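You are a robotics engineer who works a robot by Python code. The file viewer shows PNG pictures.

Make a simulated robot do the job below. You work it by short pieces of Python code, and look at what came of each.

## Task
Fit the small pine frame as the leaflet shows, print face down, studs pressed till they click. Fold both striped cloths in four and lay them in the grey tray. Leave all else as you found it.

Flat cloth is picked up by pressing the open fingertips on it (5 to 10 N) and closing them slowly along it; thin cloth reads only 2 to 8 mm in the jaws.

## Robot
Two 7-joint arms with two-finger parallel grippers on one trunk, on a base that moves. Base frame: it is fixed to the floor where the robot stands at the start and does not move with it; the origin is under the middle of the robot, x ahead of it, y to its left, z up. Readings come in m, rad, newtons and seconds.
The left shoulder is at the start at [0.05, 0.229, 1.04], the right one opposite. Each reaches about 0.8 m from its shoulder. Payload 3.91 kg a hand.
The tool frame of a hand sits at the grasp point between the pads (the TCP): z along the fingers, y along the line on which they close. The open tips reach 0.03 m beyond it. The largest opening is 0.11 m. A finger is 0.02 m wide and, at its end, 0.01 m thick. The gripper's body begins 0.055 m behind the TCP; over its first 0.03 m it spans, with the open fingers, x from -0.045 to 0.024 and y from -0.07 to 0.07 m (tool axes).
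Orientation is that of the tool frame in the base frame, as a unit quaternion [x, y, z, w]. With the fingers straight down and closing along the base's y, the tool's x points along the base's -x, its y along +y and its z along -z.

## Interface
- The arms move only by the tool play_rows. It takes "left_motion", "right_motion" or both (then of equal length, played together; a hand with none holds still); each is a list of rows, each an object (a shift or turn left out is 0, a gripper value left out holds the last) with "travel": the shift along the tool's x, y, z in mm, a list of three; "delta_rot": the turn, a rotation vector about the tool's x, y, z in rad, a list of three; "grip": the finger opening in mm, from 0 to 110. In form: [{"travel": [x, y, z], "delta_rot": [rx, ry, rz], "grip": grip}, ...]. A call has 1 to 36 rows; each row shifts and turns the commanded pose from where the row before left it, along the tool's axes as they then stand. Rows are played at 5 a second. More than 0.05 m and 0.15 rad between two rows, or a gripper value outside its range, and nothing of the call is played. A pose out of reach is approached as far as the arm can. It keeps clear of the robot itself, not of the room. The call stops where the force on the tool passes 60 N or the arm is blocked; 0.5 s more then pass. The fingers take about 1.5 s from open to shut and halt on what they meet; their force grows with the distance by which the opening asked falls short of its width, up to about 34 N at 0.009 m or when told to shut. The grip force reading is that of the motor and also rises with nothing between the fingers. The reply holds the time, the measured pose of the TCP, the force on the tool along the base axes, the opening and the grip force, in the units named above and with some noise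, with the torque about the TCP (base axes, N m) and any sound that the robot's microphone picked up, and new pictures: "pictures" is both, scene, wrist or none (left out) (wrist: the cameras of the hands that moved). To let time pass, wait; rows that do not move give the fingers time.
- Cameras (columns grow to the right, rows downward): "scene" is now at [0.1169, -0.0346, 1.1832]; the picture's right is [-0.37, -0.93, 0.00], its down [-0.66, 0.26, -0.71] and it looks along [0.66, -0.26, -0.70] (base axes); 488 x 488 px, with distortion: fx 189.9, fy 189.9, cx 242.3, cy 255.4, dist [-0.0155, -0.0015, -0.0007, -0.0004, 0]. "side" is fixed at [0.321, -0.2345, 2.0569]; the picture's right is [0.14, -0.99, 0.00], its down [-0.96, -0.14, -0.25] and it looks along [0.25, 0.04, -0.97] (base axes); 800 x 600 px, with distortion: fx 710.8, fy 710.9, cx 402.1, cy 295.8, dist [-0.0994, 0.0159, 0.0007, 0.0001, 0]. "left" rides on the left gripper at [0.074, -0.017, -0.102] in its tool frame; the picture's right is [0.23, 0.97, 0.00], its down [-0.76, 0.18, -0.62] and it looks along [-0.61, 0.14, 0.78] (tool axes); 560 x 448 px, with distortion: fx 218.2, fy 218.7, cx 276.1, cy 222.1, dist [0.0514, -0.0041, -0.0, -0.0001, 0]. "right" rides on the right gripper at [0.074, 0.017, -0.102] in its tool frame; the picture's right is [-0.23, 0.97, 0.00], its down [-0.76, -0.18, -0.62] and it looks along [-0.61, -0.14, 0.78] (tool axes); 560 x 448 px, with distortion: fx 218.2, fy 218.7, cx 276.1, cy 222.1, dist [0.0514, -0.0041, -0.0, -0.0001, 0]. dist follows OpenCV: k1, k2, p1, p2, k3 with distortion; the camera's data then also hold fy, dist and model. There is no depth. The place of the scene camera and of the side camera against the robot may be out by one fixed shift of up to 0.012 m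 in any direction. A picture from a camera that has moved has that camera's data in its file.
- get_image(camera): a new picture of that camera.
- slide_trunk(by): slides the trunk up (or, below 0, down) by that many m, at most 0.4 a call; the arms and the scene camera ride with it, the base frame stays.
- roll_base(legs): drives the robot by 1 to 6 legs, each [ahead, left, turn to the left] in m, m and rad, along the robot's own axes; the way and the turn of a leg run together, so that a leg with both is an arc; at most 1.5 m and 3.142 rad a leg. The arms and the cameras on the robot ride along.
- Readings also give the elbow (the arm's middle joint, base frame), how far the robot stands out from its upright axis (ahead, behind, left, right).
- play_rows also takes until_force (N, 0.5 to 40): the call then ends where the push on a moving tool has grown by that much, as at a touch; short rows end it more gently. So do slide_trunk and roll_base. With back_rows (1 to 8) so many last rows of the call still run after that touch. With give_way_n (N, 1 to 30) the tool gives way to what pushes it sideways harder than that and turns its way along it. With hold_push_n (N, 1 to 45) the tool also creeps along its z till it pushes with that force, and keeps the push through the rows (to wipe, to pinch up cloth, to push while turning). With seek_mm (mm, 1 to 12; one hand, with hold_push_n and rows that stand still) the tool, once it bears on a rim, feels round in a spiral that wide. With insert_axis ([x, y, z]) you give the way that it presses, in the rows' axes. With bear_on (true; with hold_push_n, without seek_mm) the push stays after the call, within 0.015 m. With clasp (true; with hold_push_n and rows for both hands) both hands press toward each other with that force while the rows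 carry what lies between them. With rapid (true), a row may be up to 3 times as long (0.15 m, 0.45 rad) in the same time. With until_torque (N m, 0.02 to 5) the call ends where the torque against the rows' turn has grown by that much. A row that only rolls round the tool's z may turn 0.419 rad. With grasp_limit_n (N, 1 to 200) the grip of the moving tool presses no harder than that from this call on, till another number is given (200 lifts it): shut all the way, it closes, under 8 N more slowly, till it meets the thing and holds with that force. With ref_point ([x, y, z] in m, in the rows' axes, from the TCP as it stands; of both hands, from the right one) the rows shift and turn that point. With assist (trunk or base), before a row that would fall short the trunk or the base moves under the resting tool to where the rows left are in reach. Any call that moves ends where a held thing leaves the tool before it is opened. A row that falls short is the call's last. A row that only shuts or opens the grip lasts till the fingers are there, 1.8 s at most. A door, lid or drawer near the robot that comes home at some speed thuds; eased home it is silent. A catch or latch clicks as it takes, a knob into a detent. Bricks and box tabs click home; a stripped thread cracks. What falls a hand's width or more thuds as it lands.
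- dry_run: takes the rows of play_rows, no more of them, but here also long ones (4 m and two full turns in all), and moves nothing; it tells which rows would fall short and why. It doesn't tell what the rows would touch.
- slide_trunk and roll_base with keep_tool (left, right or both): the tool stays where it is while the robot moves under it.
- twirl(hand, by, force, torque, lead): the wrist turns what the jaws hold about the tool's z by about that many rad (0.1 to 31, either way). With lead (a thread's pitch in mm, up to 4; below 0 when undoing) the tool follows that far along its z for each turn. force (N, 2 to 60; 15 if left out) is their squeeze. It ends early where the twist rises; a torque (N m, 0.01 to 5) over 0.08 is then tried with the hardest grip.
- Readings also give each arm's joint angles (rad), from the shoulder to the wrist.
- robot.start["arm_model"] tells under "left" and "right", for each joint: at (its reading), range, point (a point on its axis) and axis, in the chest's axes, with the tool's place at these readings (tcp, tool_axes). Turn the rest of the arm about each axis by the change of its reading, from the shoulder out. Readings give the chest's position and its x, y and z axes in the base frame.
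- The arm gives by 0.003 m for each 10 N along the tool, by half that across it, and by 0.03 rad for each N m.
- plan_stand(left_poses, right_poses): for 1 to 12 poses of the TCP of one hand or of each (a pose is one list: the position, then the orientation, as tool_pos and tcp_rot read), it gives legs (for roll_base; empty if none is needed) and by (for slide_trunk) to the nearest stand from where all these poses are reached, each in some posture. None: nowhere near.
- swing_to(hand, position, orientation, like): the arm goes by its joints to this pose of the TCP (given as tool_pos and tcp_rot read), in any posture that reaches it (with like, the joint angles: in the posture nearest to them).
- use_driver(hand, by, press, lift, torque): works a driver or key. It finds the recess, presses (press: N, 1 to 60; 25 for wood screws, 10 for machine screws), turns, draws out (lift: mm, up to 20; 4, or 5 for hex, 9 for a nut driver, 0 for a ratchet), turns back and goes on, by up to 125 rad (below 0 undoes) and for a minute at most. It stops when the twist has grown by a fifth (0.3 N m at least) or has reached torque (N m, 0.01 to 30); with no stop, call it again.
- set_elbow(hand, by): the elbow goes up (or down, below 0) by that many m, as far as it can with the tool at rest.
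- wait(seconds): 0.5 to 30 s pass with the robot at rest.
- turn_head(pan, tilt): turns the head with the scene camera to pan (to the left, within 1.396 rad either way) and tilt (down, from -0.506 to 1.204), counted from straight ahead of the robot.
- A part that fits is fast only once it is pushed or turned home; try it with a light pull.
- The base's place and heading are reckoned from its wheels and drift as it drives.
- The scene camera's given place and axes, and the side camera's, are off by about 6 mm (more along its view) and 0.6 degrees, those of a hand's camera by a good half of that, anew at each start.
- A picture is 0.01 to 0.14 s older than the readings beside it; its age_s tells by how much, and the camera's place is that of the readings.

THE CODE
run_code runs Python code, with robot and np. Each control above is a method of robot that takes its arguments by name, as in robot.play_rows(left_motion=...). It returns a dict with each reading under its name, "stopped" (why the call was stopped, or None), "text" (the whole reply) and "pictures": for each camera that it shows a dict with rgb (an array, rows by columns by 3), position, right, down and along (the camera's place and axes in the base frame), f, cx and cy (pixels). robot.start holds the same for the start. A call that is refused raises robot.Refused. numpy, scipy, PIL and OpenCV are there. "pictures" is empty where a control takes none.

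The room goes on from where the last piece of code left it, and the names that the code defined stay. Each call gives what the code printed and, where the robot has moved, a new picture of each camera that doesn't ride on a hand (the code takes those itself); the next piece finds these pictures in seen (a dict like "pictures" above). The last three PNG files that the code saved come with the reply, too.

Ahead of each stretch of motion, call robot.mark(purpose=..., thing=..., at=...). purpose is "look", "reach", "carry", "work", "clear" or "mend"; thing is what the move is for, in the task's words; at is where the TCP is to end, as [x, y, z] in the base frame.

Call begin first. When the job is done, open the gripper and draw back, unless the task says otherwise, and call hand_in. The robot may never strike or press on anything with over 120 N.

Request:
begin()

```text
The code runs in /workdir/runs/start0.
time: 0.0
left_tool_pos: [0.3489, 0.0642, 1.0005]
left_tcp_rot: [-0.005, 1.0, -0.002, -0.001]
left_force: [0.0, 0.0, 0.0]
left_ft_torque: [0.0, 0.0, 0.0]
left_grip_width: 0.11
left_finger_force: 0.1
left_joint angles: [1.939, 0.497, -1.464, 1.96, -1.159, 1.698, -1.621]
left_elbow: [0.312, 0.3599, 1.1439]
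right_tool_pos: [0.3693, -0.272, 1.0453]
right_tcp_rot: [0.004, 1.0, -0.003, 0.001]
right_force: [0.0, 0.0, 0.0]
right_ft_torque: [0.0, 0.0, 0.0]
right_grip_width: 0.11
right_finger_force: 0.1
right_joint angles: [-0.307, 2.295, 0.642, 1.946, -0.859, 1.515, -2.431]
right_elbow: [0.1301, -0.453, 1.24]
trunk travel left (down, up): [-0.26, 0.243]
robot x, y, heading: [-0.002, -0.0044, -0.001]
stands out: [0.42, 0.3, 0.42, 0.53]
chest position: [-0.0, 0.0001, 1.0403]
chest axes: [[1.0, 0.0, 0.0], [0.0, 1.0, 0.0], [0.0, 0.0, 1.0]]
head pan, tilt: [-0.377, 0.782]
at 0 s; pictures: scene, side
```

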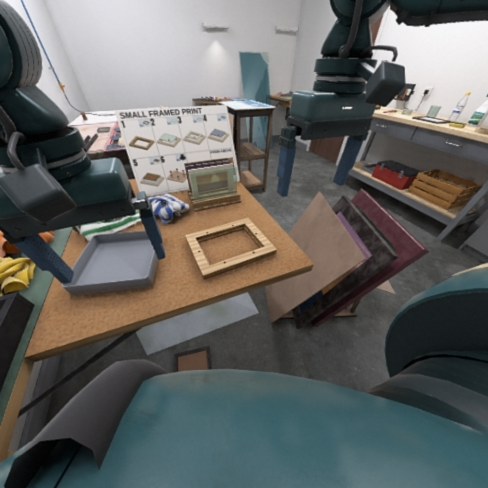

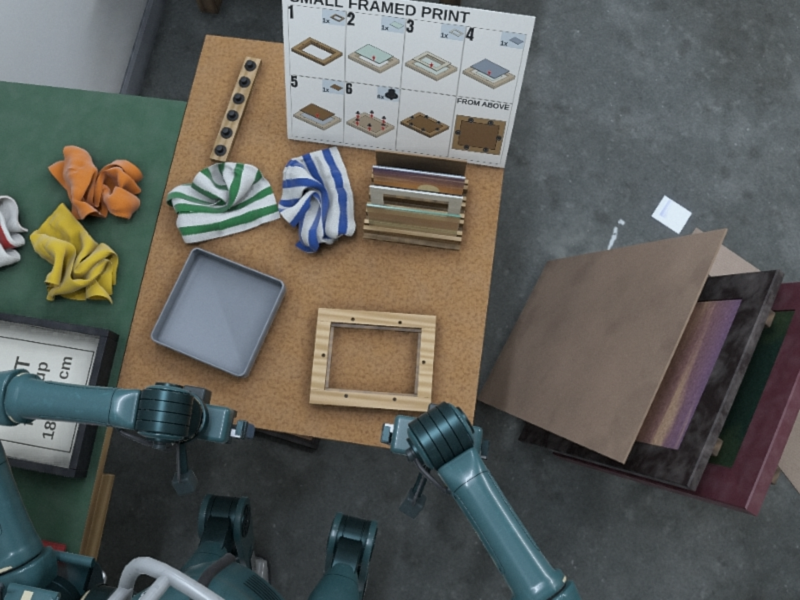

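```python
import numpy as np, cv2
from PIL import Image
print(robot.start.keys())
pics=robot.start['pictures']
for k,p in pics.items():
    print(k,{a:(b if a!='rgb' else b.shape) for a,b in p.items()})
def crop(p,box,s,name):
    im=p['rgb'] if isinstance(p,dict) else p
    x0,y0,x1,y1=box
    c=cv2.resize(np.ascontiguousarray(im[y0:y1,x0:x1]),None,fx=s,fy=s,interpolation=cv2.INTER_CUBIC)
    Image.fromarray(c).save(name)
crop(pics['side'],(270,0,550,180),4.5,'a.png')
crop(pics['side'],(290,130,510,430),4,'b.png')
crop(pics['side'],(130,40,370,390),3.5,'c.png')
print(robot.start['arm_model'])
```

```text
dict_keys(['stopped', 'text', 'time', 'left_tool_pos', 'left_tcp_rot', 'left_force', 'left_ft_torque', 'left_grip_width', 'left_finger_force', 'left_joint angles', 'left_elbow', 'right_tool_pos', 'right_tcp_rot', 'right_force', 'right_ft_torque', 'right_grip_width', 'right_finger_force', 'right_joint angles', 'right_elbow', 'trunk travel left (down, up)', 'robot x, y, heading', 'stands out', 'chest position', 'chest axes', 'head pan, tilt', 'pictures', 'arm_model'])
scene {'position': array([ 0.1169, -0.0346,  1.1832]), 'right': array([-0.3676, -0.93  ,  0.    ]), 'down': array([-0.6552,  0.259 , -0.7097]), 'along': array([ 0.66  , -0.2609, -0.7045]), 'f': 189.9, 'cx': 242.3, 'cy': 255.4, 'fy': 189.9, 'dist': array([-0.0155, -0.0015, -0.0007, -0.0004,  0.    ]), 'model': 'radial', 'age_s': 0.111, 'rgb': (488, 488, 3)}
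right {'position': array([ 0.2955, -0.2537,  1.1474]), 'right': array([ 0.2358,  0.9718, -0.0061]), 'down': array([ 0.759 , -0.1802,  0.6257]), 'along': array([ 0.607 , -0.1521, -0.7801]), 'f': 218.2, 'cx': 276.1, 'cy': 222.1, 'fy': 218.7, 'dist': array([ 0.0514, -0.0041, -0.    , -0.0001,  0.    ]), 'model': 'radial', 'age_s': 0.11, 'rgb': (448, 560, 3)}
left {'position': array([0.2753, 0.0462, 1.1023]), 'right': array([-0.2375,  0.9714, -0.004 ]), 'down': array([0.7603, 0.1885, 0.6216]), 'along': array([ 0.6046,  0.1446, -0.7833]), 'f': 218.2, 'cx': 276.1, 'cy': 222.1, 'fy': 218.7, 'dist': array([ 0.0514, -0.0041, -0.    , -0.0001,  0.    ]), 'model': 'radial', 'age_s': 0.096, 'rgb': (448, 560, 3)}
side {'position': array([ 0.321 , -0.2345,  2.0569]), 'right': array([ 0.1421, -0.9898,  0.    ]), 'down': array([-0.9588, -0.1377, -0.2484]), 'along': array([ 0.2459,  0.0353, -0.9687]), 'f': 710.8, 'cx': 402.1, 'cy': 295.8, 'fy': 710.9, 'dist': array([-0.0994,  0.0159,  0.0007,  0.0001,  0.    ]), 'model': 'radial', 'age_s': 0.111, 'rgb': (600, 800, 3)}
{'left': {'at': [1.93889, 0.49777, -1.46363, 1.96088, -1.15925, 1.69786, -1.62228], 'range': [[-1.15192, 2.96706], [-0.40143, 2.56563], [-2.56563, 2.56563], [0.03491, 2.51327], [-2.86234, 2.86234], [-2.00713, 2.00713], [-3.00197, 3.00197]], 'point': [[0.05, 0.1646, 0.0], [0.05, 0.229, 0.0], [0.1262, 0.2734, 0.0294], [0.3122, 0.3595, 0.1034], [0.3364, 0.2667, 0.1238], [0.3492, 0.0649, 0.1504], [0.3491, 0.0647, 0.0954]], 'axis': [[0.0, -1.0, 0.0], [-0.3599, 0.0, 0.933], [-0.8198, -0.4775, -0.3162], [0.4055, -0.094, -0.9093], [-0.0624, 0.9895, -0.1301], [0.998, 0.0627, -0.0013], [0.0011, 0.0034, 1.0]], 'slides': [False, False, False, False, False, False, False], 'tcp': [0.349, 0.0642, -0.0396], 'tool_axes': [[-0.9999, -0.0113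, 0.0012], [-0.0113, 0.9999, -0.0034], [-0.0011, -0.0034, -1.0]]}, 'right': {'at': [-0.30718, 2.29546, 0.64298, 1.94639, -0.85923, 1.5146, -2.43142], 'range': [[-1.15192, 2.96706], [-0.40143, 2.56563], [-2.56563, 2.56563], [0.03491, 2.51327], [-2.86234, 2.86234], [-2.00713, 2.00713], [-3.00197, 3.00197]], 'point': [[0.05, -0.1646, 0.0], [0.05, -0.229, 0.0], [0.0686, -0.2986, 0.0588], [0.1301, -0.4532, 0.1996], [0.2136, -0.4023, 0.2071], [0.3691, -0.2709, 0.1951], [0.3692, -0.2712, 0.1401]], 'axis': [[0.0, -1.0, 0.0], [-0.9532, 0.0, 0.3023], [0.2004, -0.7487, 0.6318], [-0.3903, 0.5305, 0.7525], [0.7624, 0.6444, -0.0588], [-0.6457, 0.7635, -0.0055], [0.0015, -0.0059, -1.0]], 'slides': [False, False, False, False, False, False, False], 'tcp': [0.3694, -0.272, 0.0051], 'tool_axes': [[-1.0, 0.0083, -0.0016], [0.0083, 0.9999, -0.0059], [0.0015, -0.0059, -1.0]]}}
at 0 s; pictures: a.png, b.png, c.png
```

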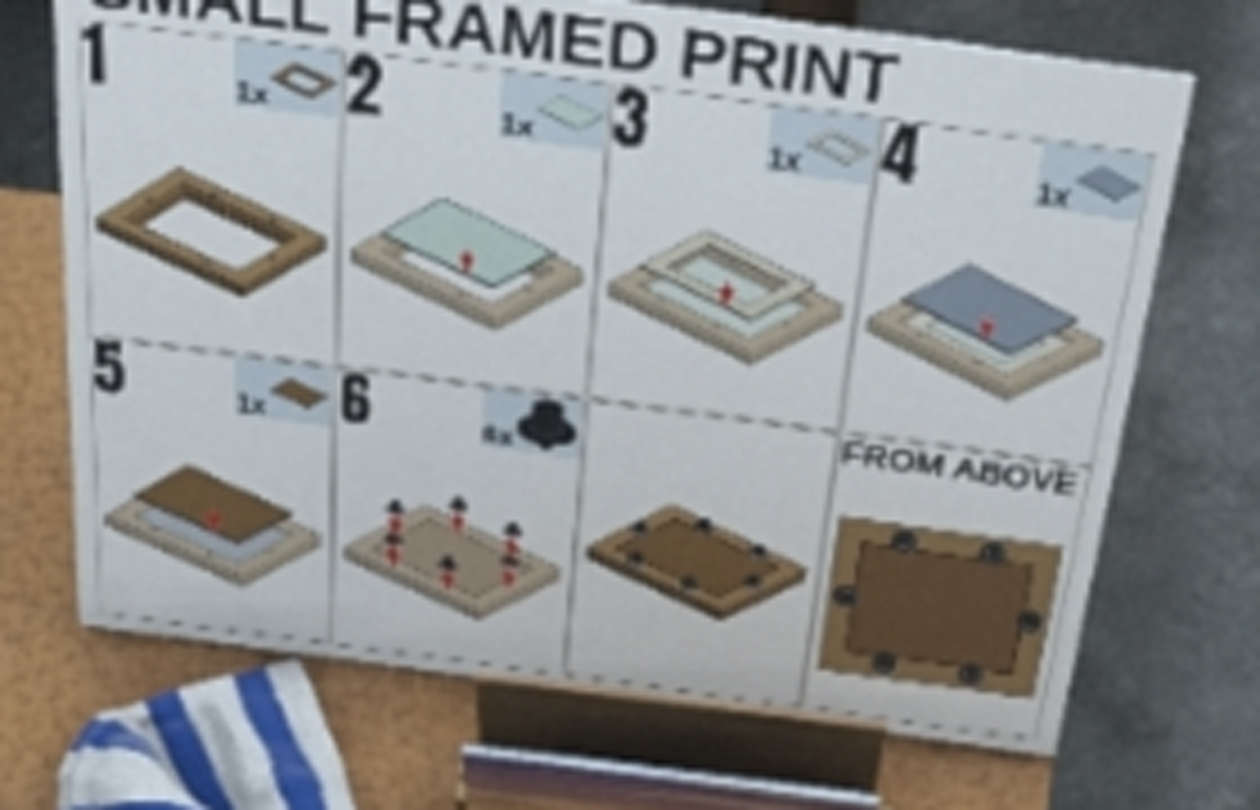

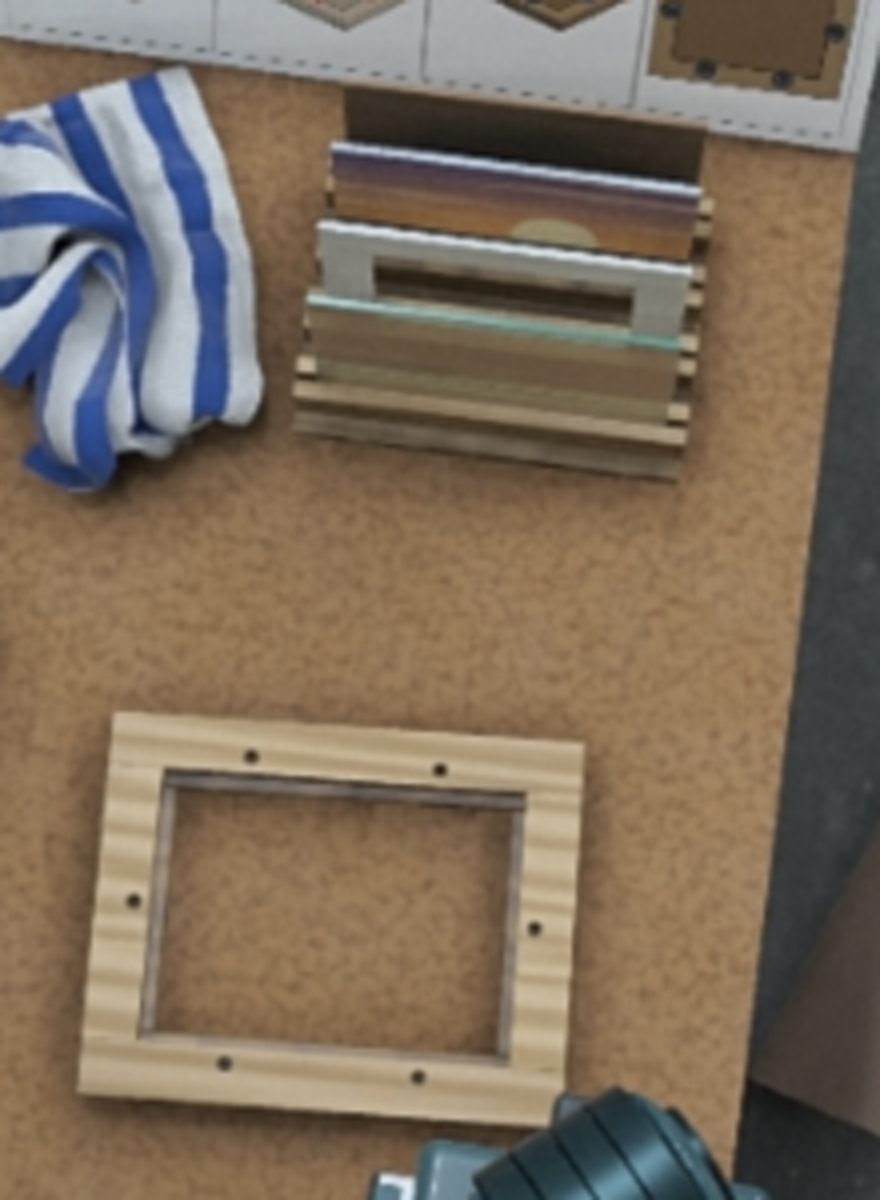

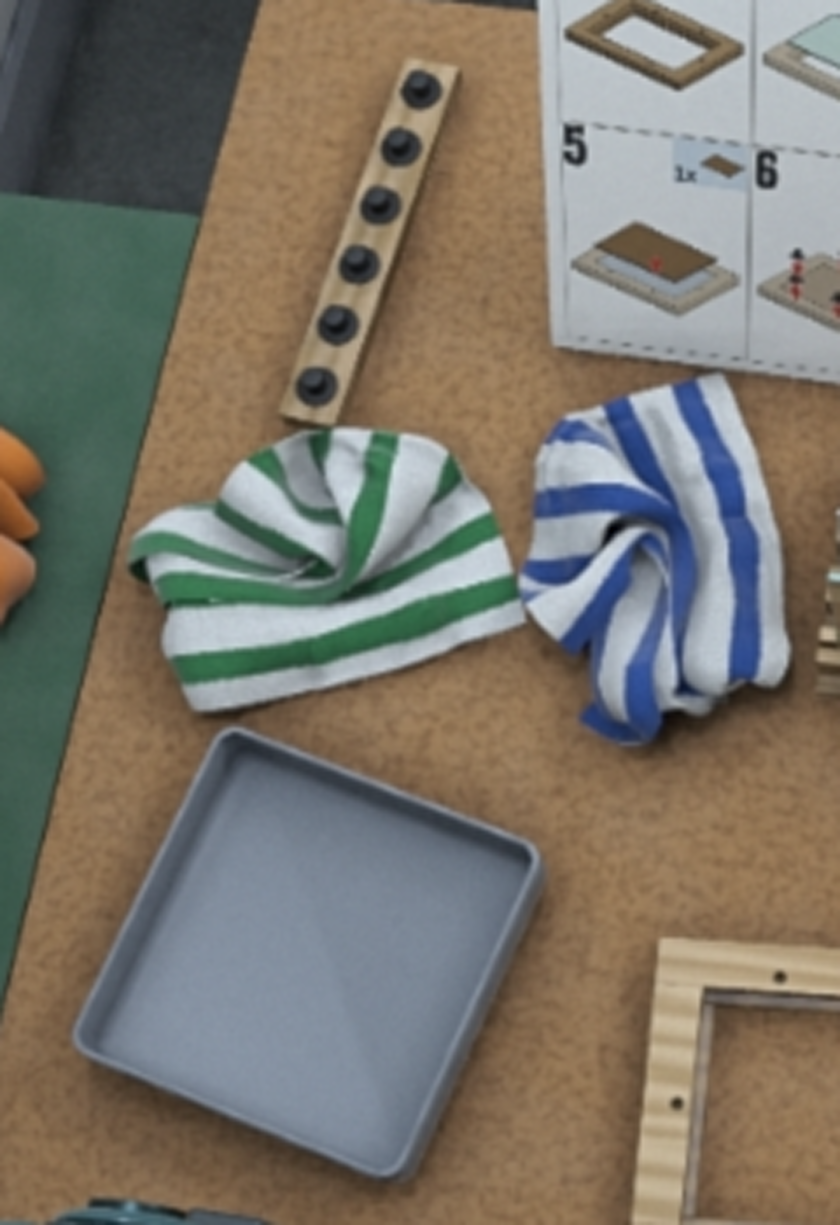

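```python
crop(pics['right'],(0,0,560,448),2,'a.png')
crop(pics['left'],(0,0,560,448),2,'b.png')
crop(pics['scene'],(40,90,320,330),4,'c.png')
```

```text
at 0 s; pictures: a.png, b.png, c.png
```

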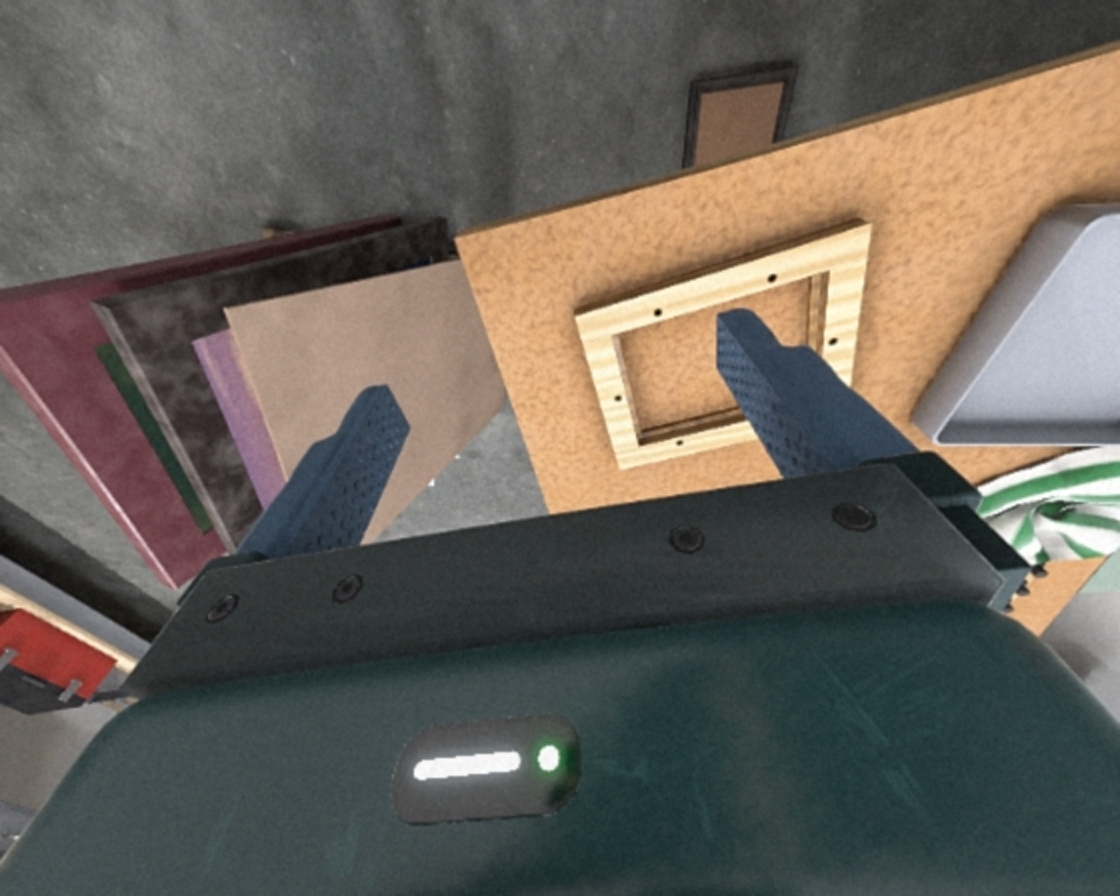

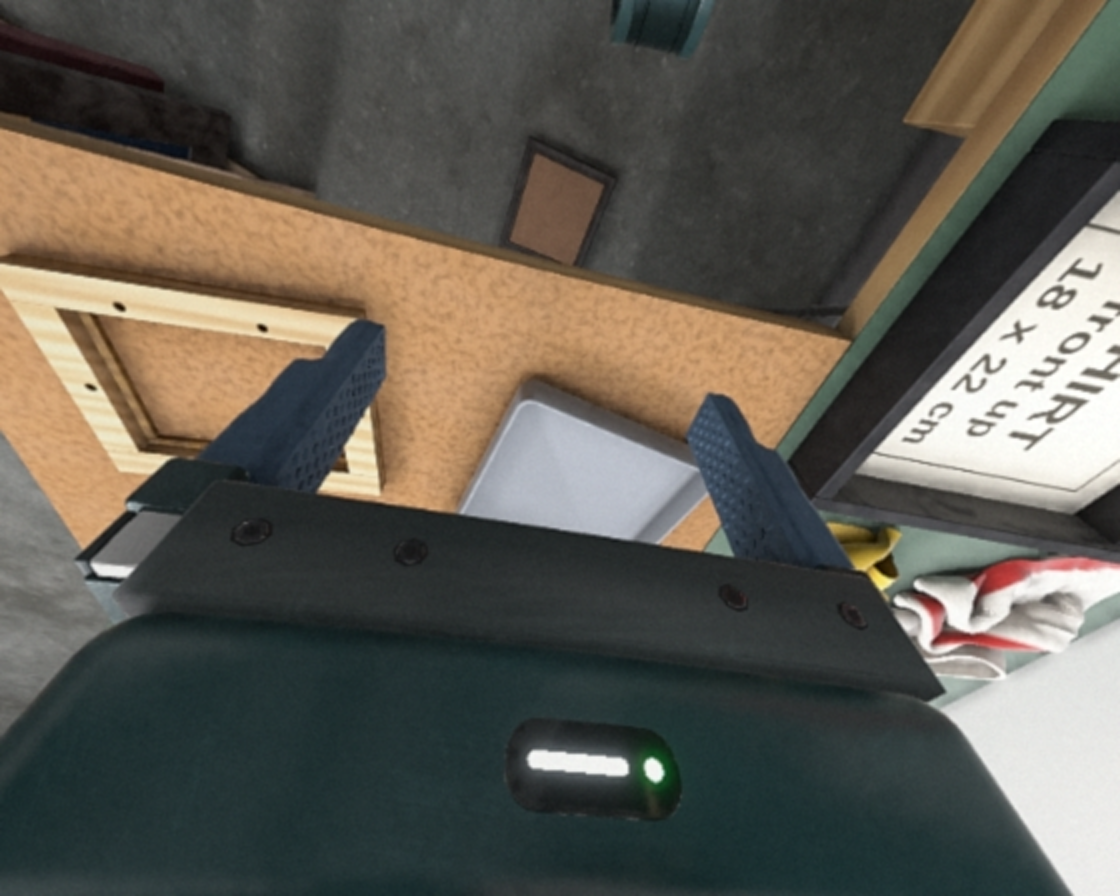

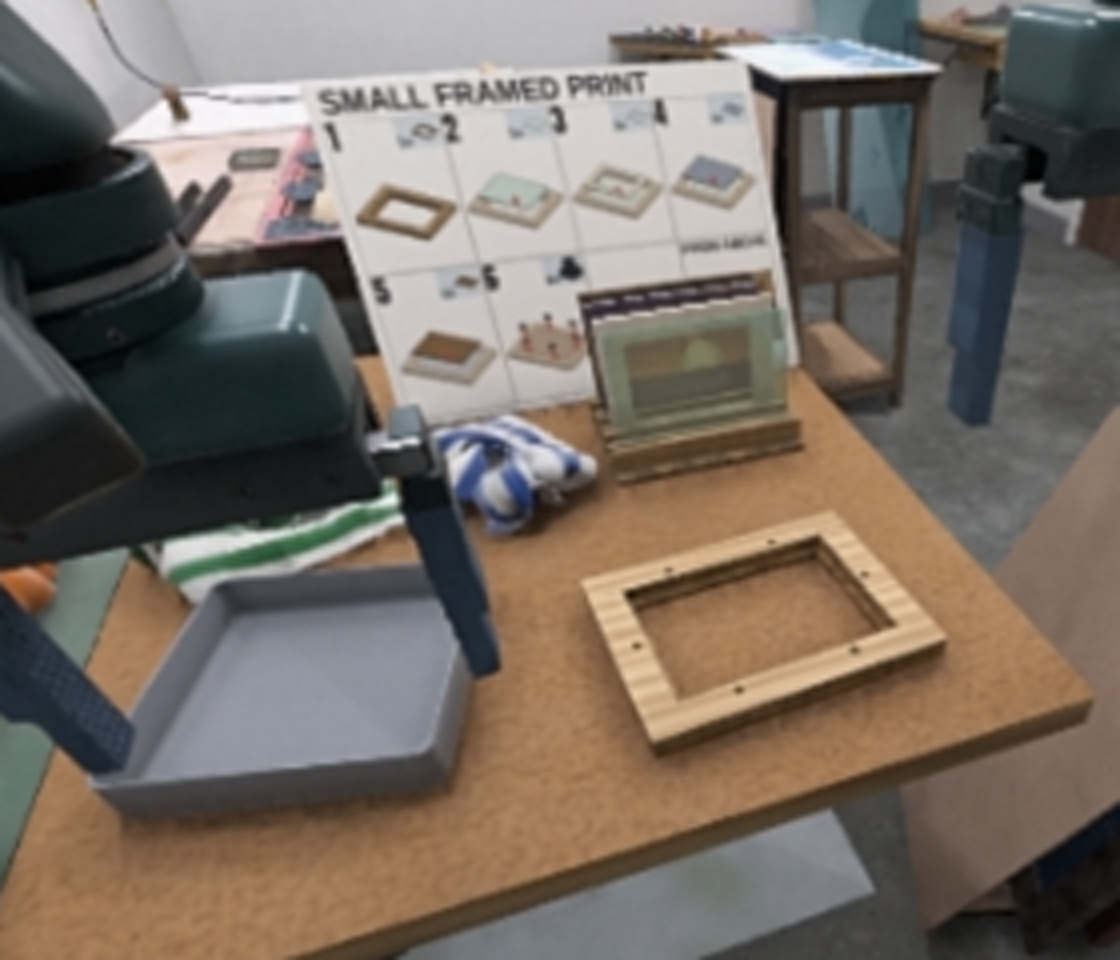

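```python
from scipy.spatial.transform import Rotation as Rot
from scipy.optimize import least_squares
def KD(p):
    return np.array([[p['f'],0,p['cx']],[0,p.get('fy',p['f']),p['cy']],[0,0,1.]]), np.array(p['dist'],float)
def camR(p):
    R=np.array([p['right'],p['down'],p['along']],float).T
    U,S,Vt=np.linalg.svd(R); return U@Vt
def ray(p,uv):
    K,D=KD(p)
    n=cv2.undistortPointsIter(np.array([[uv]],float),K,D,None,None,(3,50,1e-9))[0,0]
    d=camR(p)@np.array([n[0],n[1],1]); return np.array(p['position'],float),d/np.linalg.norm(d)
def proj(p,X):
    K,D=KD(p); X=np.atleast_2d(np.array(X,float))
    Xc=(X-np.array(p['position']))@camR(p)
    uv,_=cv2.projectPoints(Xc,np.zeros(3),np.zeros(3),K,D); return uv[:,0,:]
def onz(p,uv,z):
    o,d=ray(p,uv); return o+d*(z-o[2])/d[2]
def tri(obs):
    A=np.zeros((3,3));b=np.zeros(3);rs=[]
    for p,uv in obs:
        o,d=ray(p,uv);M=np.eye(3)-np.outer(d,d);A+=M;b+=M@o;rs.append((o,M))
    X=np.linalg.solve(A,b); return X,[round(1000*np.linalg.norm(M@(X-o)),1) for o,M in rs]
def dark(p,uv,r=4):
    g=cv2.cvtColor(p['rgb'],cv2.COLOR_RGB2GRAY).astype(float)
    u,v=int(round(uv[0])),int(round(uv[1]))
    w=g[v-r:v+r+1,u-r:u+r+1]; t=(np.median(w)+w.min())/2+0.15*(np.median(w)-w.min())
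    ww=np.clip(t-w,0,None); ys,xs=np.mgrid[v-r:v+r+1,u-r:u+r+1]
    return np.array([(ww*xs).sum()/ww.sum(),(ww*ys).sum()/ww.sum()])
np.set_printoptions(precision=4,suppress=True,linewidth=160)
S,C,Rr,L=pics['side'],pics['scene'],pics['right'],pics['left']
def cs(x,y,x0,y0,s): return ((x+0.5)/s-0.5+x0,(y+0.5)/s-0.5+y0)
hs={'fl':(251,756),'fr':(440,770),'l':(134,901),'r':(535,929),'nl':(224,1063),'nr':(418,1077)}
hs={k:dark(S,cs(*v,290,130,4),3) for k,v in hs.items()}
hc={'fl':(669,570),'fr':(771,541),'l':(637,646),'r':(867,574),'nl':(739,690),'nr':(854,651)}
hc={k:dark(C,cs(*v,40,90,4),2) for k,v in hc.items()}
hr={'nr':(657,313),'nl':(772,278),'l':(833,341),'r':(618,398),'fr':(680,442)}
hr={k:dark(Rr,cs(*v,0,0,2),3) for k,v in hr.items()}
hl={'nr':(119,306),'nl':(262,327),'r':(90,386)}
hl={k:dark(L,cs(*v,0,0,2),3) for k,v in hl.items()}
for k in hs:
    obs=[(S,hs[k]),(C,hc[k])]
    print(k,'SC',*tri(obs))
    if k in hr: obs.append((Rr,hr[k]))
    if k in hl: obs.append((L,hl[k]))
    print('   all',*tri(obs))
    if k in hl: print('   RL',*tri(obs[2:]))
print('table corner',tri([(S,(472,455)),(C,cs(1092,700,40,90,4)),(Rr,cs(455,238,0,0,2))]))
print(tri([(C,cs(1092,700,40,90,4)),(Rr,cs(455,238,0,0,2))]))
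```

```text
fl SC [ 0.5807 -0.1063  0.822 ] [np.float64(1.6), np.float64(1.6)]
   all [ 0.5807 -0.1063  0.822 ] [np.float64(1.6), np.float64(1.6)]
fr SC [ 0.587  -0.1903  0.8212] [np.float64(1.7), np.float64(1.7)]
   all [ 0.5881 -0.1935  0.813 ] [np.float64(1.9), np.float64(7.1), np.float64(8.2)]
l SC [ 0.5084 -0.0648  0.8275] [np.float64(3.0), np.float64(3.0)]
   all [ 0.5103 -0.0669  0.8159] [np.float64(1.2), np.float64(9.3), np.float64(9.2)]
r SC [ 0.5232 -0.2397  0.8237] [np.float64(3.8), np.float64(3.8)]
   all [ 0.5242 -0.2432  0.8151] [np.float64(1.5), np.float64(8.5), np.float64(9.4), np.float64(2.2)]
   RL [ 0.5265 -0.2481  0.8069] [np.float64(4.9), np.float64(4.9)]
nl SC [ 0.4441 -0.1164  0.8273] [np.float64(2.0), np.float64(2.0)]
   all [ 0.4456 -0.1185  0.8158] [np.float64(1.7), np.float64(7.9), np.float64(8.4), np.float64(1.6)]
   RL [ 0.4461 -0.1209  0.8077] [np.float64(3.7), np.float64(3.7)]
nr SC [ 0.4505 -0.1999  0.8286] [np.float64(2.5), np.float64(2.5)]
   all [ 0.4514 -0.2026  0.8177] [np.float64(1.3), np.float64(8.1), np.float64(9.0), np.float64(3.0)]
   RL [ 0.4524 -0.2061  0.8086] [np.float64(4.5), np.float64(4.5)]
table corner (array([ 0.3707, -0.3478,  0.7941]), [np.float64(5.0), np.float64(4.6), np.float64(8.8)])
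(array([ 0.3632, -0.3401,  0.8072]), [np.float64(5.2), np.float64(5.2)])
at 0 s; pictures: none, as the robot has not moved
```

```python
def avg_img(cam,n=6):
    ps=[robot.get_image(camera=cam)['pictures'][cam] for i in range(n)]
    p=dict(ps[-1]); p['rgb']=np.clip(np.mean([q['rgb'].astype(float) for q in ps],0),0,255).round().astype(np.uint8); return p
r=robot.get_image(camera='side'); print(r.keys()); print(r['text'])
zt=0.795
for n,uv,z in [('tab far left',(206,35),zt),('tab near left',(118,390),zt),('tab near right',(472,455),zt),('tab right far',(503,168),zt),
 ('stud1',(220,150),zt+.02),('stud6',(250,65),zt+.02),('leaflet bl',(288,139),zt),('leaflet br',(504,167),zt),
 ('rack nl',(363,238),zt),('rack nr',(459,249),zt),('glass tl',(367,204),zt+.125),('glass tr',(461,216),zt+.125),
 ('tray1',(195,248),zt+.04),('tray2',(286,283),zt+.04),('tray3',(244,378),zt+.04),('tray4',(150,338),zt+.04),
 ('green c1',(186,243),zt),('green c2',(280,217),zt),('blue c1',(336,147),zt),('blue c2',(355,235),zt),
 ('fr fl',(318,308),.815),('fr fr',(436,316),.815),('fr nl',(309.5,403),.815),('wheelL',(225,497),0.15),('wheelR',(355,517),0.15),('green table far',(186,101),zt)]:
    print(n,onz(S,uv,z))
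def ortho(p,z,x0,x1,y0,y1,res=0.001):
    xs=np.arange(x1,x0,-res); ys=np.arange(y1,y0,-res)
    X,Y=np.meshgrid(xs,ys,indexing='ij')
    P=np.stack([X.ravel(),Y.ravel(),np.full(X.size,z)],1)
    K,D=KD(p); Xc=(P-np.array(p['position']))@camR(p)
    x=Xc[:,0]/Xc[:,2];y=Xc[:,1]/Xc[:,2];r2=x*x+y*y;k=1+D[0]*r2+D[1]*r2*r2+D[4]*r2**3
    u=K[0,0]*(x*k+2*D[2]*x*y+D[3]*(r2+2*x*x))+K[0,2]; v=K[1,1]*(y*k+D[2]*(r2+2*y*y)+2*D[3]*x*y)+K[1,2]
    bad=(Xc[:,2]<=0)|(r2>4); u[bad]=-10
    return cv2.remap(p['rgb'],u.reshape(X.shape).astype(np.float32),v.reshape(X.shape).astype(np.float32),cv2.INTER_CUBIC)
def ortho_grid(p,z,x0,x1,y0,y1,res,name,step=0.05,pts=()):
    im=ortho(p,z,x0,x1,y0,y1,res).copy(); ov=im.copy()
    for x in np.arange(np.ceil(x0/step)*step,x1,step):
        r_=int(round((x1-x)/res)); cv2.line(ov,(0,r_),(im.shape[1],r_),(255,255,0),1)
    for y in np.arange(np.ceil(y0/step)*step,y1,step):
        c=int(round((y1-y)/res)); cv2.line(ov,(c,0),(c,im.shape[0]),(255,255,0),1)
    im=cv2.addWeighted(im,.75,ov,.25,0)
    for x in np.arange(np.ceil(x0/step)*step,x1,step):
        cv2.putText(im,'%.2f'%x,(2,int(round((x1-x)/res))-2),0,0.42,(255,255,0),1)
    for y in np.arange(np.ceil(y0/step)*step,y1,step):
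        cv2.putText(im,'%.2f'%y,(int(round((y1-y)/res))+2,12),0,0.42,(255,255,0),1)
    for q in pts: cv2.drawMarker(im,(int(round((y1-q[1])/res)),int(round((x1-q[0])/res))),(255,0,0),cv2.MARKER_CROSS,10,1)
    Image.fromarray(im).save(name)
S0=avg_img('side')
ortho_grid(S0,zt,0.2,1.2,-0.5,0.6,0.001,'a.png',0.1)
```

```text
dict_keys(['stopped', 'text', 'taken', 'pictures'])
taken
tab far left [1.1361 0.2932 0.795 ]
tab near left [0.3951 0.2937 0.795 ]
tab near right [ 0.3753 -0.3498  0.795 ]
tab right far [ 0.9214 -0.3453  0.795 ]
stud1 [0.8735 0.1992 0.815 ]
stud6 [1.0652 0.18   0.815 ]
leaflet bl [0.9234 0.0778 0.795 ]
leaflet br [ 0.9238 -0.347   0.795 ]
rack nl [ 0.7416 -0.1001  0.795 ]
rack nr [ 0.7457 -0.2808  0.795 ]
glass tl [ 0.7616 -0.1106  0.92  ]
glass tr [ 0.7628 -0.2725  0.92  ]
tray1 [0.6666 0.1965 0.835 ]
tray2 [0.6251 0.0189 0.835 ]
tray3 [0.4466 0.0605 0.835 ]
tray4 [0.4915 0.2409 0.835 ]
green c1 [0.6853 0.2299 0.795 ]
green c2 [0.761  0.0624 0.795 ]
blue c1 [ 0.9193 -0.0185  0.795 ]
blue c2 [ 0.7453 -0.0843  0.795 ]
fr fl [ 0.5923 -0.0428  0.815 ]
fr fr [ 0.6079 -0.2547  0.815 ]
fr nl [ 0.4224 -0.0569  0.815 ]
wheelL [0.2016 0.2164 0.15  ]
wheelR [ 0.2029 -0.1283  0.15  ]
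green table far [0.9796 0.2986 0.795 ]
at 0 s; pictures: a.png
```

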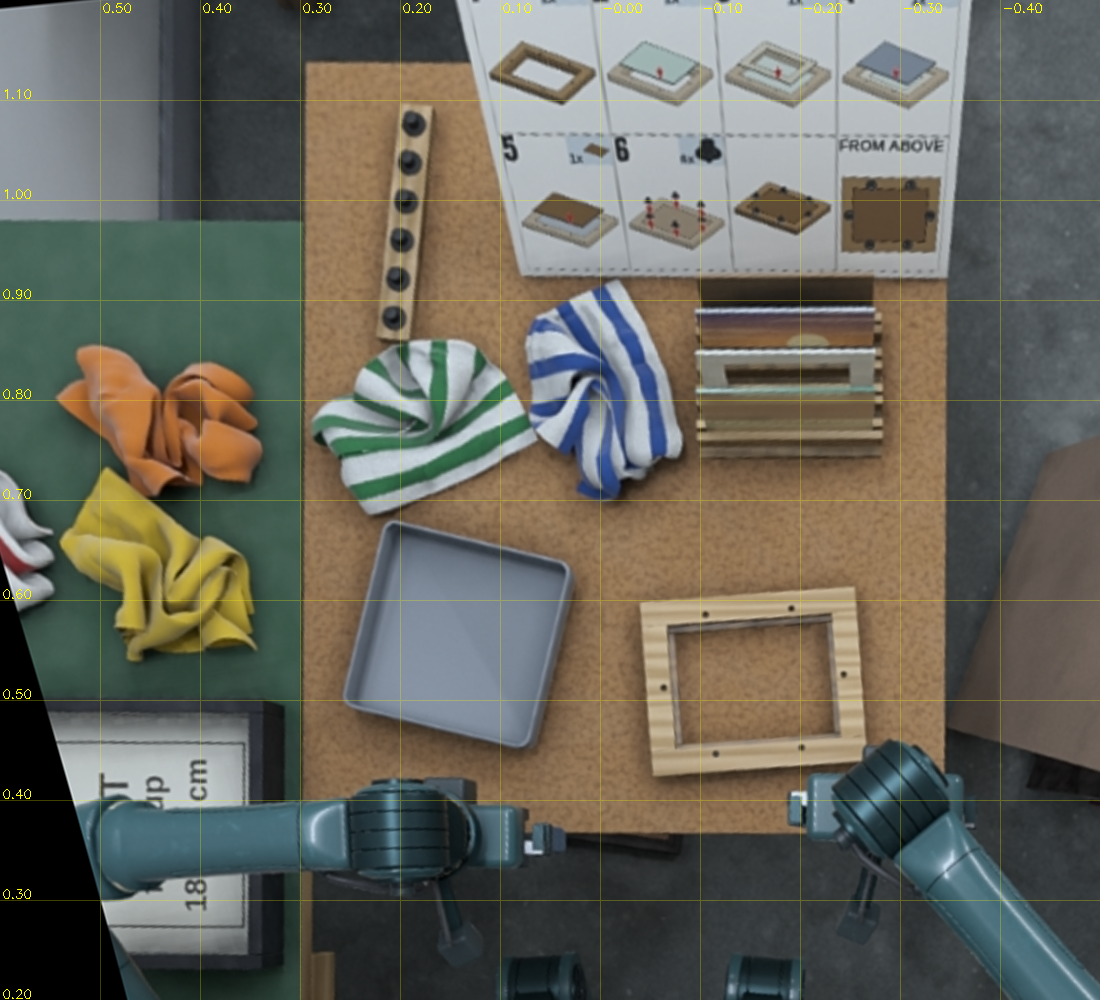

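```python
crop(S0,(0,370,600,600),2.2,'a.png')
C0=avg_img('scene')
crop(C0,(0,0,488,488),2.2,'b.png')
def Rtool(z,y):
    z=np.array(z,float);z/=np.linalg.norm(z);y=np.array(y,float);y-=z*(y@z);y/=np.linalg.norm(y)
    return np.stack([np.cross(y,z),y,z],1)
def q(R): return [float(a) for a in Rot.from_matrix(R).as_quat()]
def pose(p,R): return [float(a) for a in p]+q(R)
for g in (0,30,45,60):
    R=Rtool([np.sin(np.radians(g)),0,-np.cos(np.radians(g))],[0,1,0])
    for x in (0.87,1.065):
        try:
            r=robot.plan_stand(left_poses=[pose([x,0.19,0.85],R)]); print(g,x,r['text'])
        except Exception as e: print(g,x,e)
```

```text
0 0.87 legs: None
by: None
0 1.065 legs: None
by: None
30 0.87 legs: [[0.15, -0.225, 0.0], [0.0, 0.0, -0.524]]
by: 0.0
30 1.065 legs: None
by: None
45 0.87 legs: [[0.15, -0.225, 0.0], [0.0, 0.0, -0.524]]
by: 0.0
45 1.065 legs: None
by: None
60 0.87 legs: [[0.15, -0.225, 0.0], [0.0, 0.0, -0.262]]
by: -0.1
60 1.065 legs: None
by: None
at 0 s; pictures: scene, side, a.png, b.png
```

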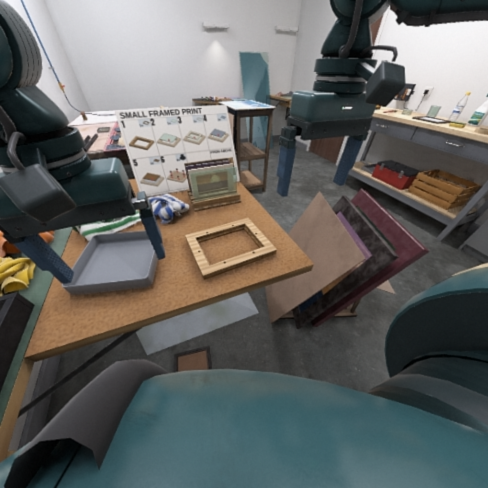

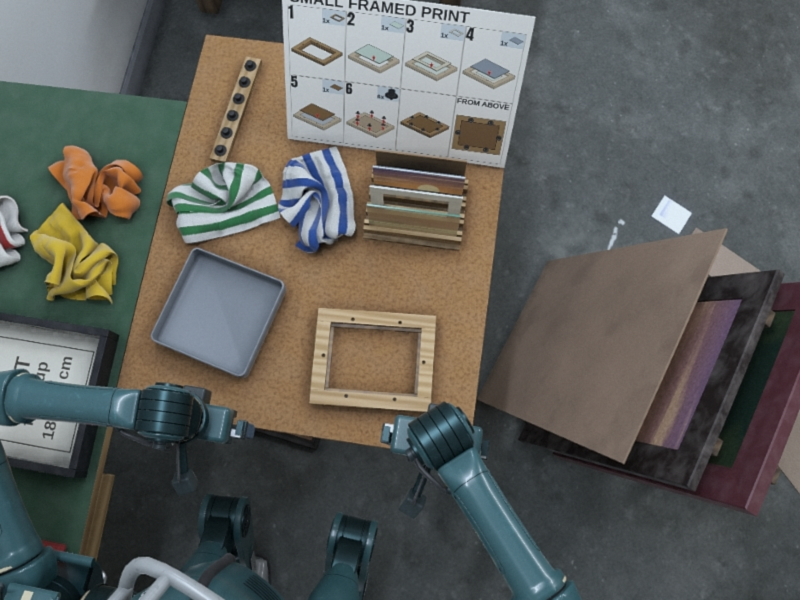

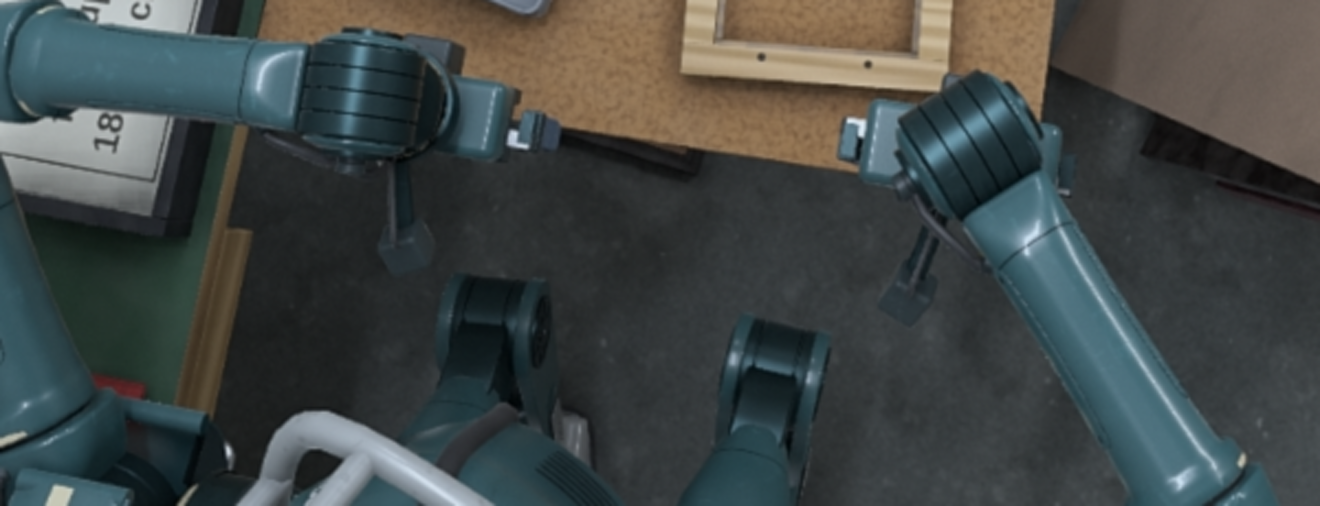

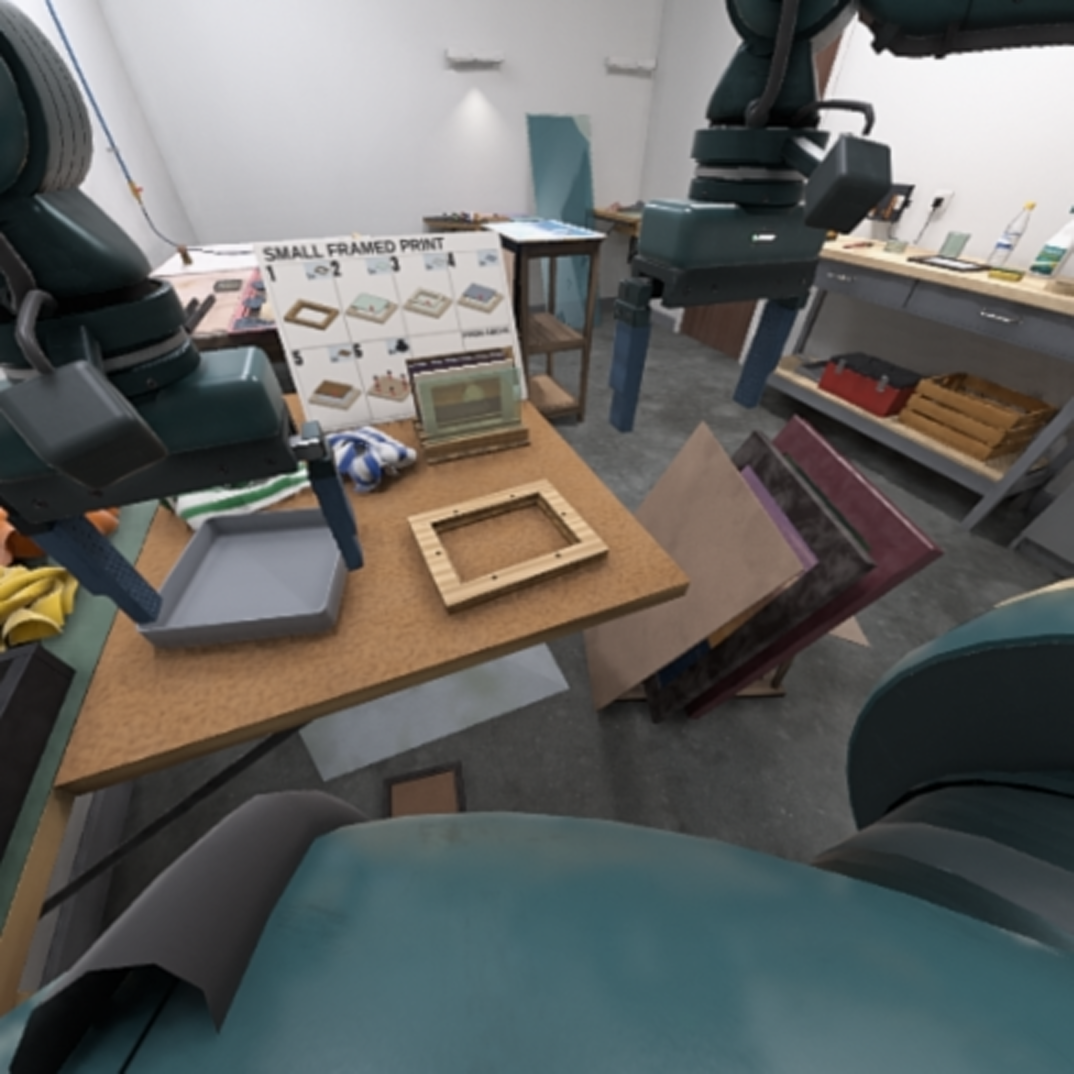

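```python
AM=robot.start['arm_model']
def rotv(a,t):
    K=np.array([[0,-a[2],a[1]],[a[2],0,-a[0]],[-a[1],a[0],0]]); return np.eye(3)+np.sin(t)*K+(1-np.cos(t))*K@K
MD={}
for h in ('left','right'):
    m=AM[h]; ax=np.array(m['axis']);ax/=np.linalg.norm(ax,axis=1)[:,None]
    U,_,Vt=np.linalg.svd(np.array(m['tool_axes']).T)
    MD[h]=dict(at=np.array(m['at']),rng=np.array(m['range']),pt=np.array(m['point']),ax=ax,tcp=np.array(m['tcp']),R=U@Vt)
def fk(h,qj,full=False):
    m=MD[h];R=np.eye(3);t=np.zeros(3);P=[];A=[]
    for i in range(7):
        P.append(R@m['pt'][i]+t);A.append(R@m['ax'][i])
        Ri=rotv(m['ax'][i],qj[i]-m['at'][i]); t=t+R@(m['pt'][i]-Ri@m['pt'][i]); R=R@Ri
    p=R@m['tcp']+t;Rt=R@m['R']
    return (p,Rt,np.array(P),np.array(A)) if full else (p,Rt)
def ik(h,p,R,q0,it=60,margin=0.03,center=0.0):
    m=MD[h];qj=np.array(q0,float);lo=m['rng'][:,0]+margin;hi=m['rng'][:,1]-margin
    for k in range(it):
        pp,RR,P,A=fk(h,qj,True)
        e=np.r_[p-pp,0.25*Rot.from_matrix(R@RR.T).as_rotvec()]
        if np.linalg.norm(e)<2e-4 and (center==0 or k>15): break
        J=np.vstack([np.cross(A,pp-P).T,0.25*A.T])
        for rep in range(2):
            Ji=J.T@np.linalg.inv(J@J.T+2e-4*np.eye(6)); dq=Ji@e
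            if center: 
                u=(qj-(lo+hi)/2)/((hi-lo)/2); dq+=(np.eye(7)-Ji@J)@(-center*u**5)
            sat=((qj<=lo+1e-6)&(dq<0))|((qj>=hi-1e-6)&(dq>0))
            if not sat.any(): break
            J=J.copy();J[:,sat]=0
        n=np.abs(dq).max()
        if n>0.3:dq*=0.3/n
        qj=np.clip(qj+dq,lo,hi)
    return qj,np.linalg.norm(e)
def Rz(a): return rotv([0,0,1],a)
def Ry(a): return rotv([0,1,0],a)
def Rx(a): return rotv([1,0,0],a)
def tochest(st,p,R):
    bx,by,th,hz=st; return Rz(-th)@(np.array(p)-[bx,by,hz]),Rz(-th)@R
print(fk('left',robot.start['left_joint angles']),fk('right',robot.start['right_joint angles']))
print(np.linalg.norm(np.diff(MD['right']['pt'],axis=0),axis=1))
crop(S0,(350,140,480,260),9,'a.png')
crop(C0,(175,150,255,220),14,'b.png')
print('floor frame',onz(S0,(320,438),0.01),onz(S0,(316,450),0.01),onz(S0,(255,430),0.01), onz(C0,(461/2.2,763/2.2),0.01),onz(C0,(386/2.2,778/2.2),0.01))
for uv in [(530,138),(615,175),(580,268),(502,245)]: print(onz(L,(uv[0]/2,uv[1]/2),0.01))
print('foot',onz(S0,(262,558),0.04))
print('boards',tri([(S0,(727,229)),(C0,(704/2.2,421/2.2))]),tri([(S0,(625,463)),(C0,(812/2.2,572/2.2))]),tri([(S0,(477,400)),(C0,(597/2.2,710/2.2))]))
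```

```text
(array([ 0.3491,  0.064 , -0.0396]), array([[-0.9999, -0.0127, -0.0015],
       [-0.0127,  0.9999, -0.0031],
       [ 0.0016, -0.003 , -1.    ]])) (array([ 0.3694, -0.2723,  0.005 ]), array([[-1.    ,  0.0098,  0.0007],
       [ 0.0098,  0.9999, -0.0056],
       [-0.0008, -0.0056, -1.    ]]))
[0.0644 0.093  0.218  0.0981 0.2039 0.055 ]
floor frame [0.3947 0.0118 0.01  ] [0.3598 0.0174 0.01  ] [0.3893 0.1998 0.01  ] [ 0.5722 -0.0061  0.01  ] [0.607  0.1877 0.01  ]
[0.3623 0.0167 0.01  ]
[0.3807 0.2045 0.01  ]
[0.5778 0.1845 0.01  ]
[ 0.5724 -0.006   0.01  ]
foot [0.0508 0.1115 0.04  ]
boards (array([ 0.9153, -0.8379,  0.6744]), [np.float64(3.3), np.float64(3.3)]) (array([ 0.4017, -0.6582,  0.67  ]), [np.float64(3.8), np.float64(3.8)]) (array([ 0.5653, -0.4143,  0.0217]), [np.float64(2.0), np.float64(2.0)])
at 0 s; pictures: a.png, b.png
```

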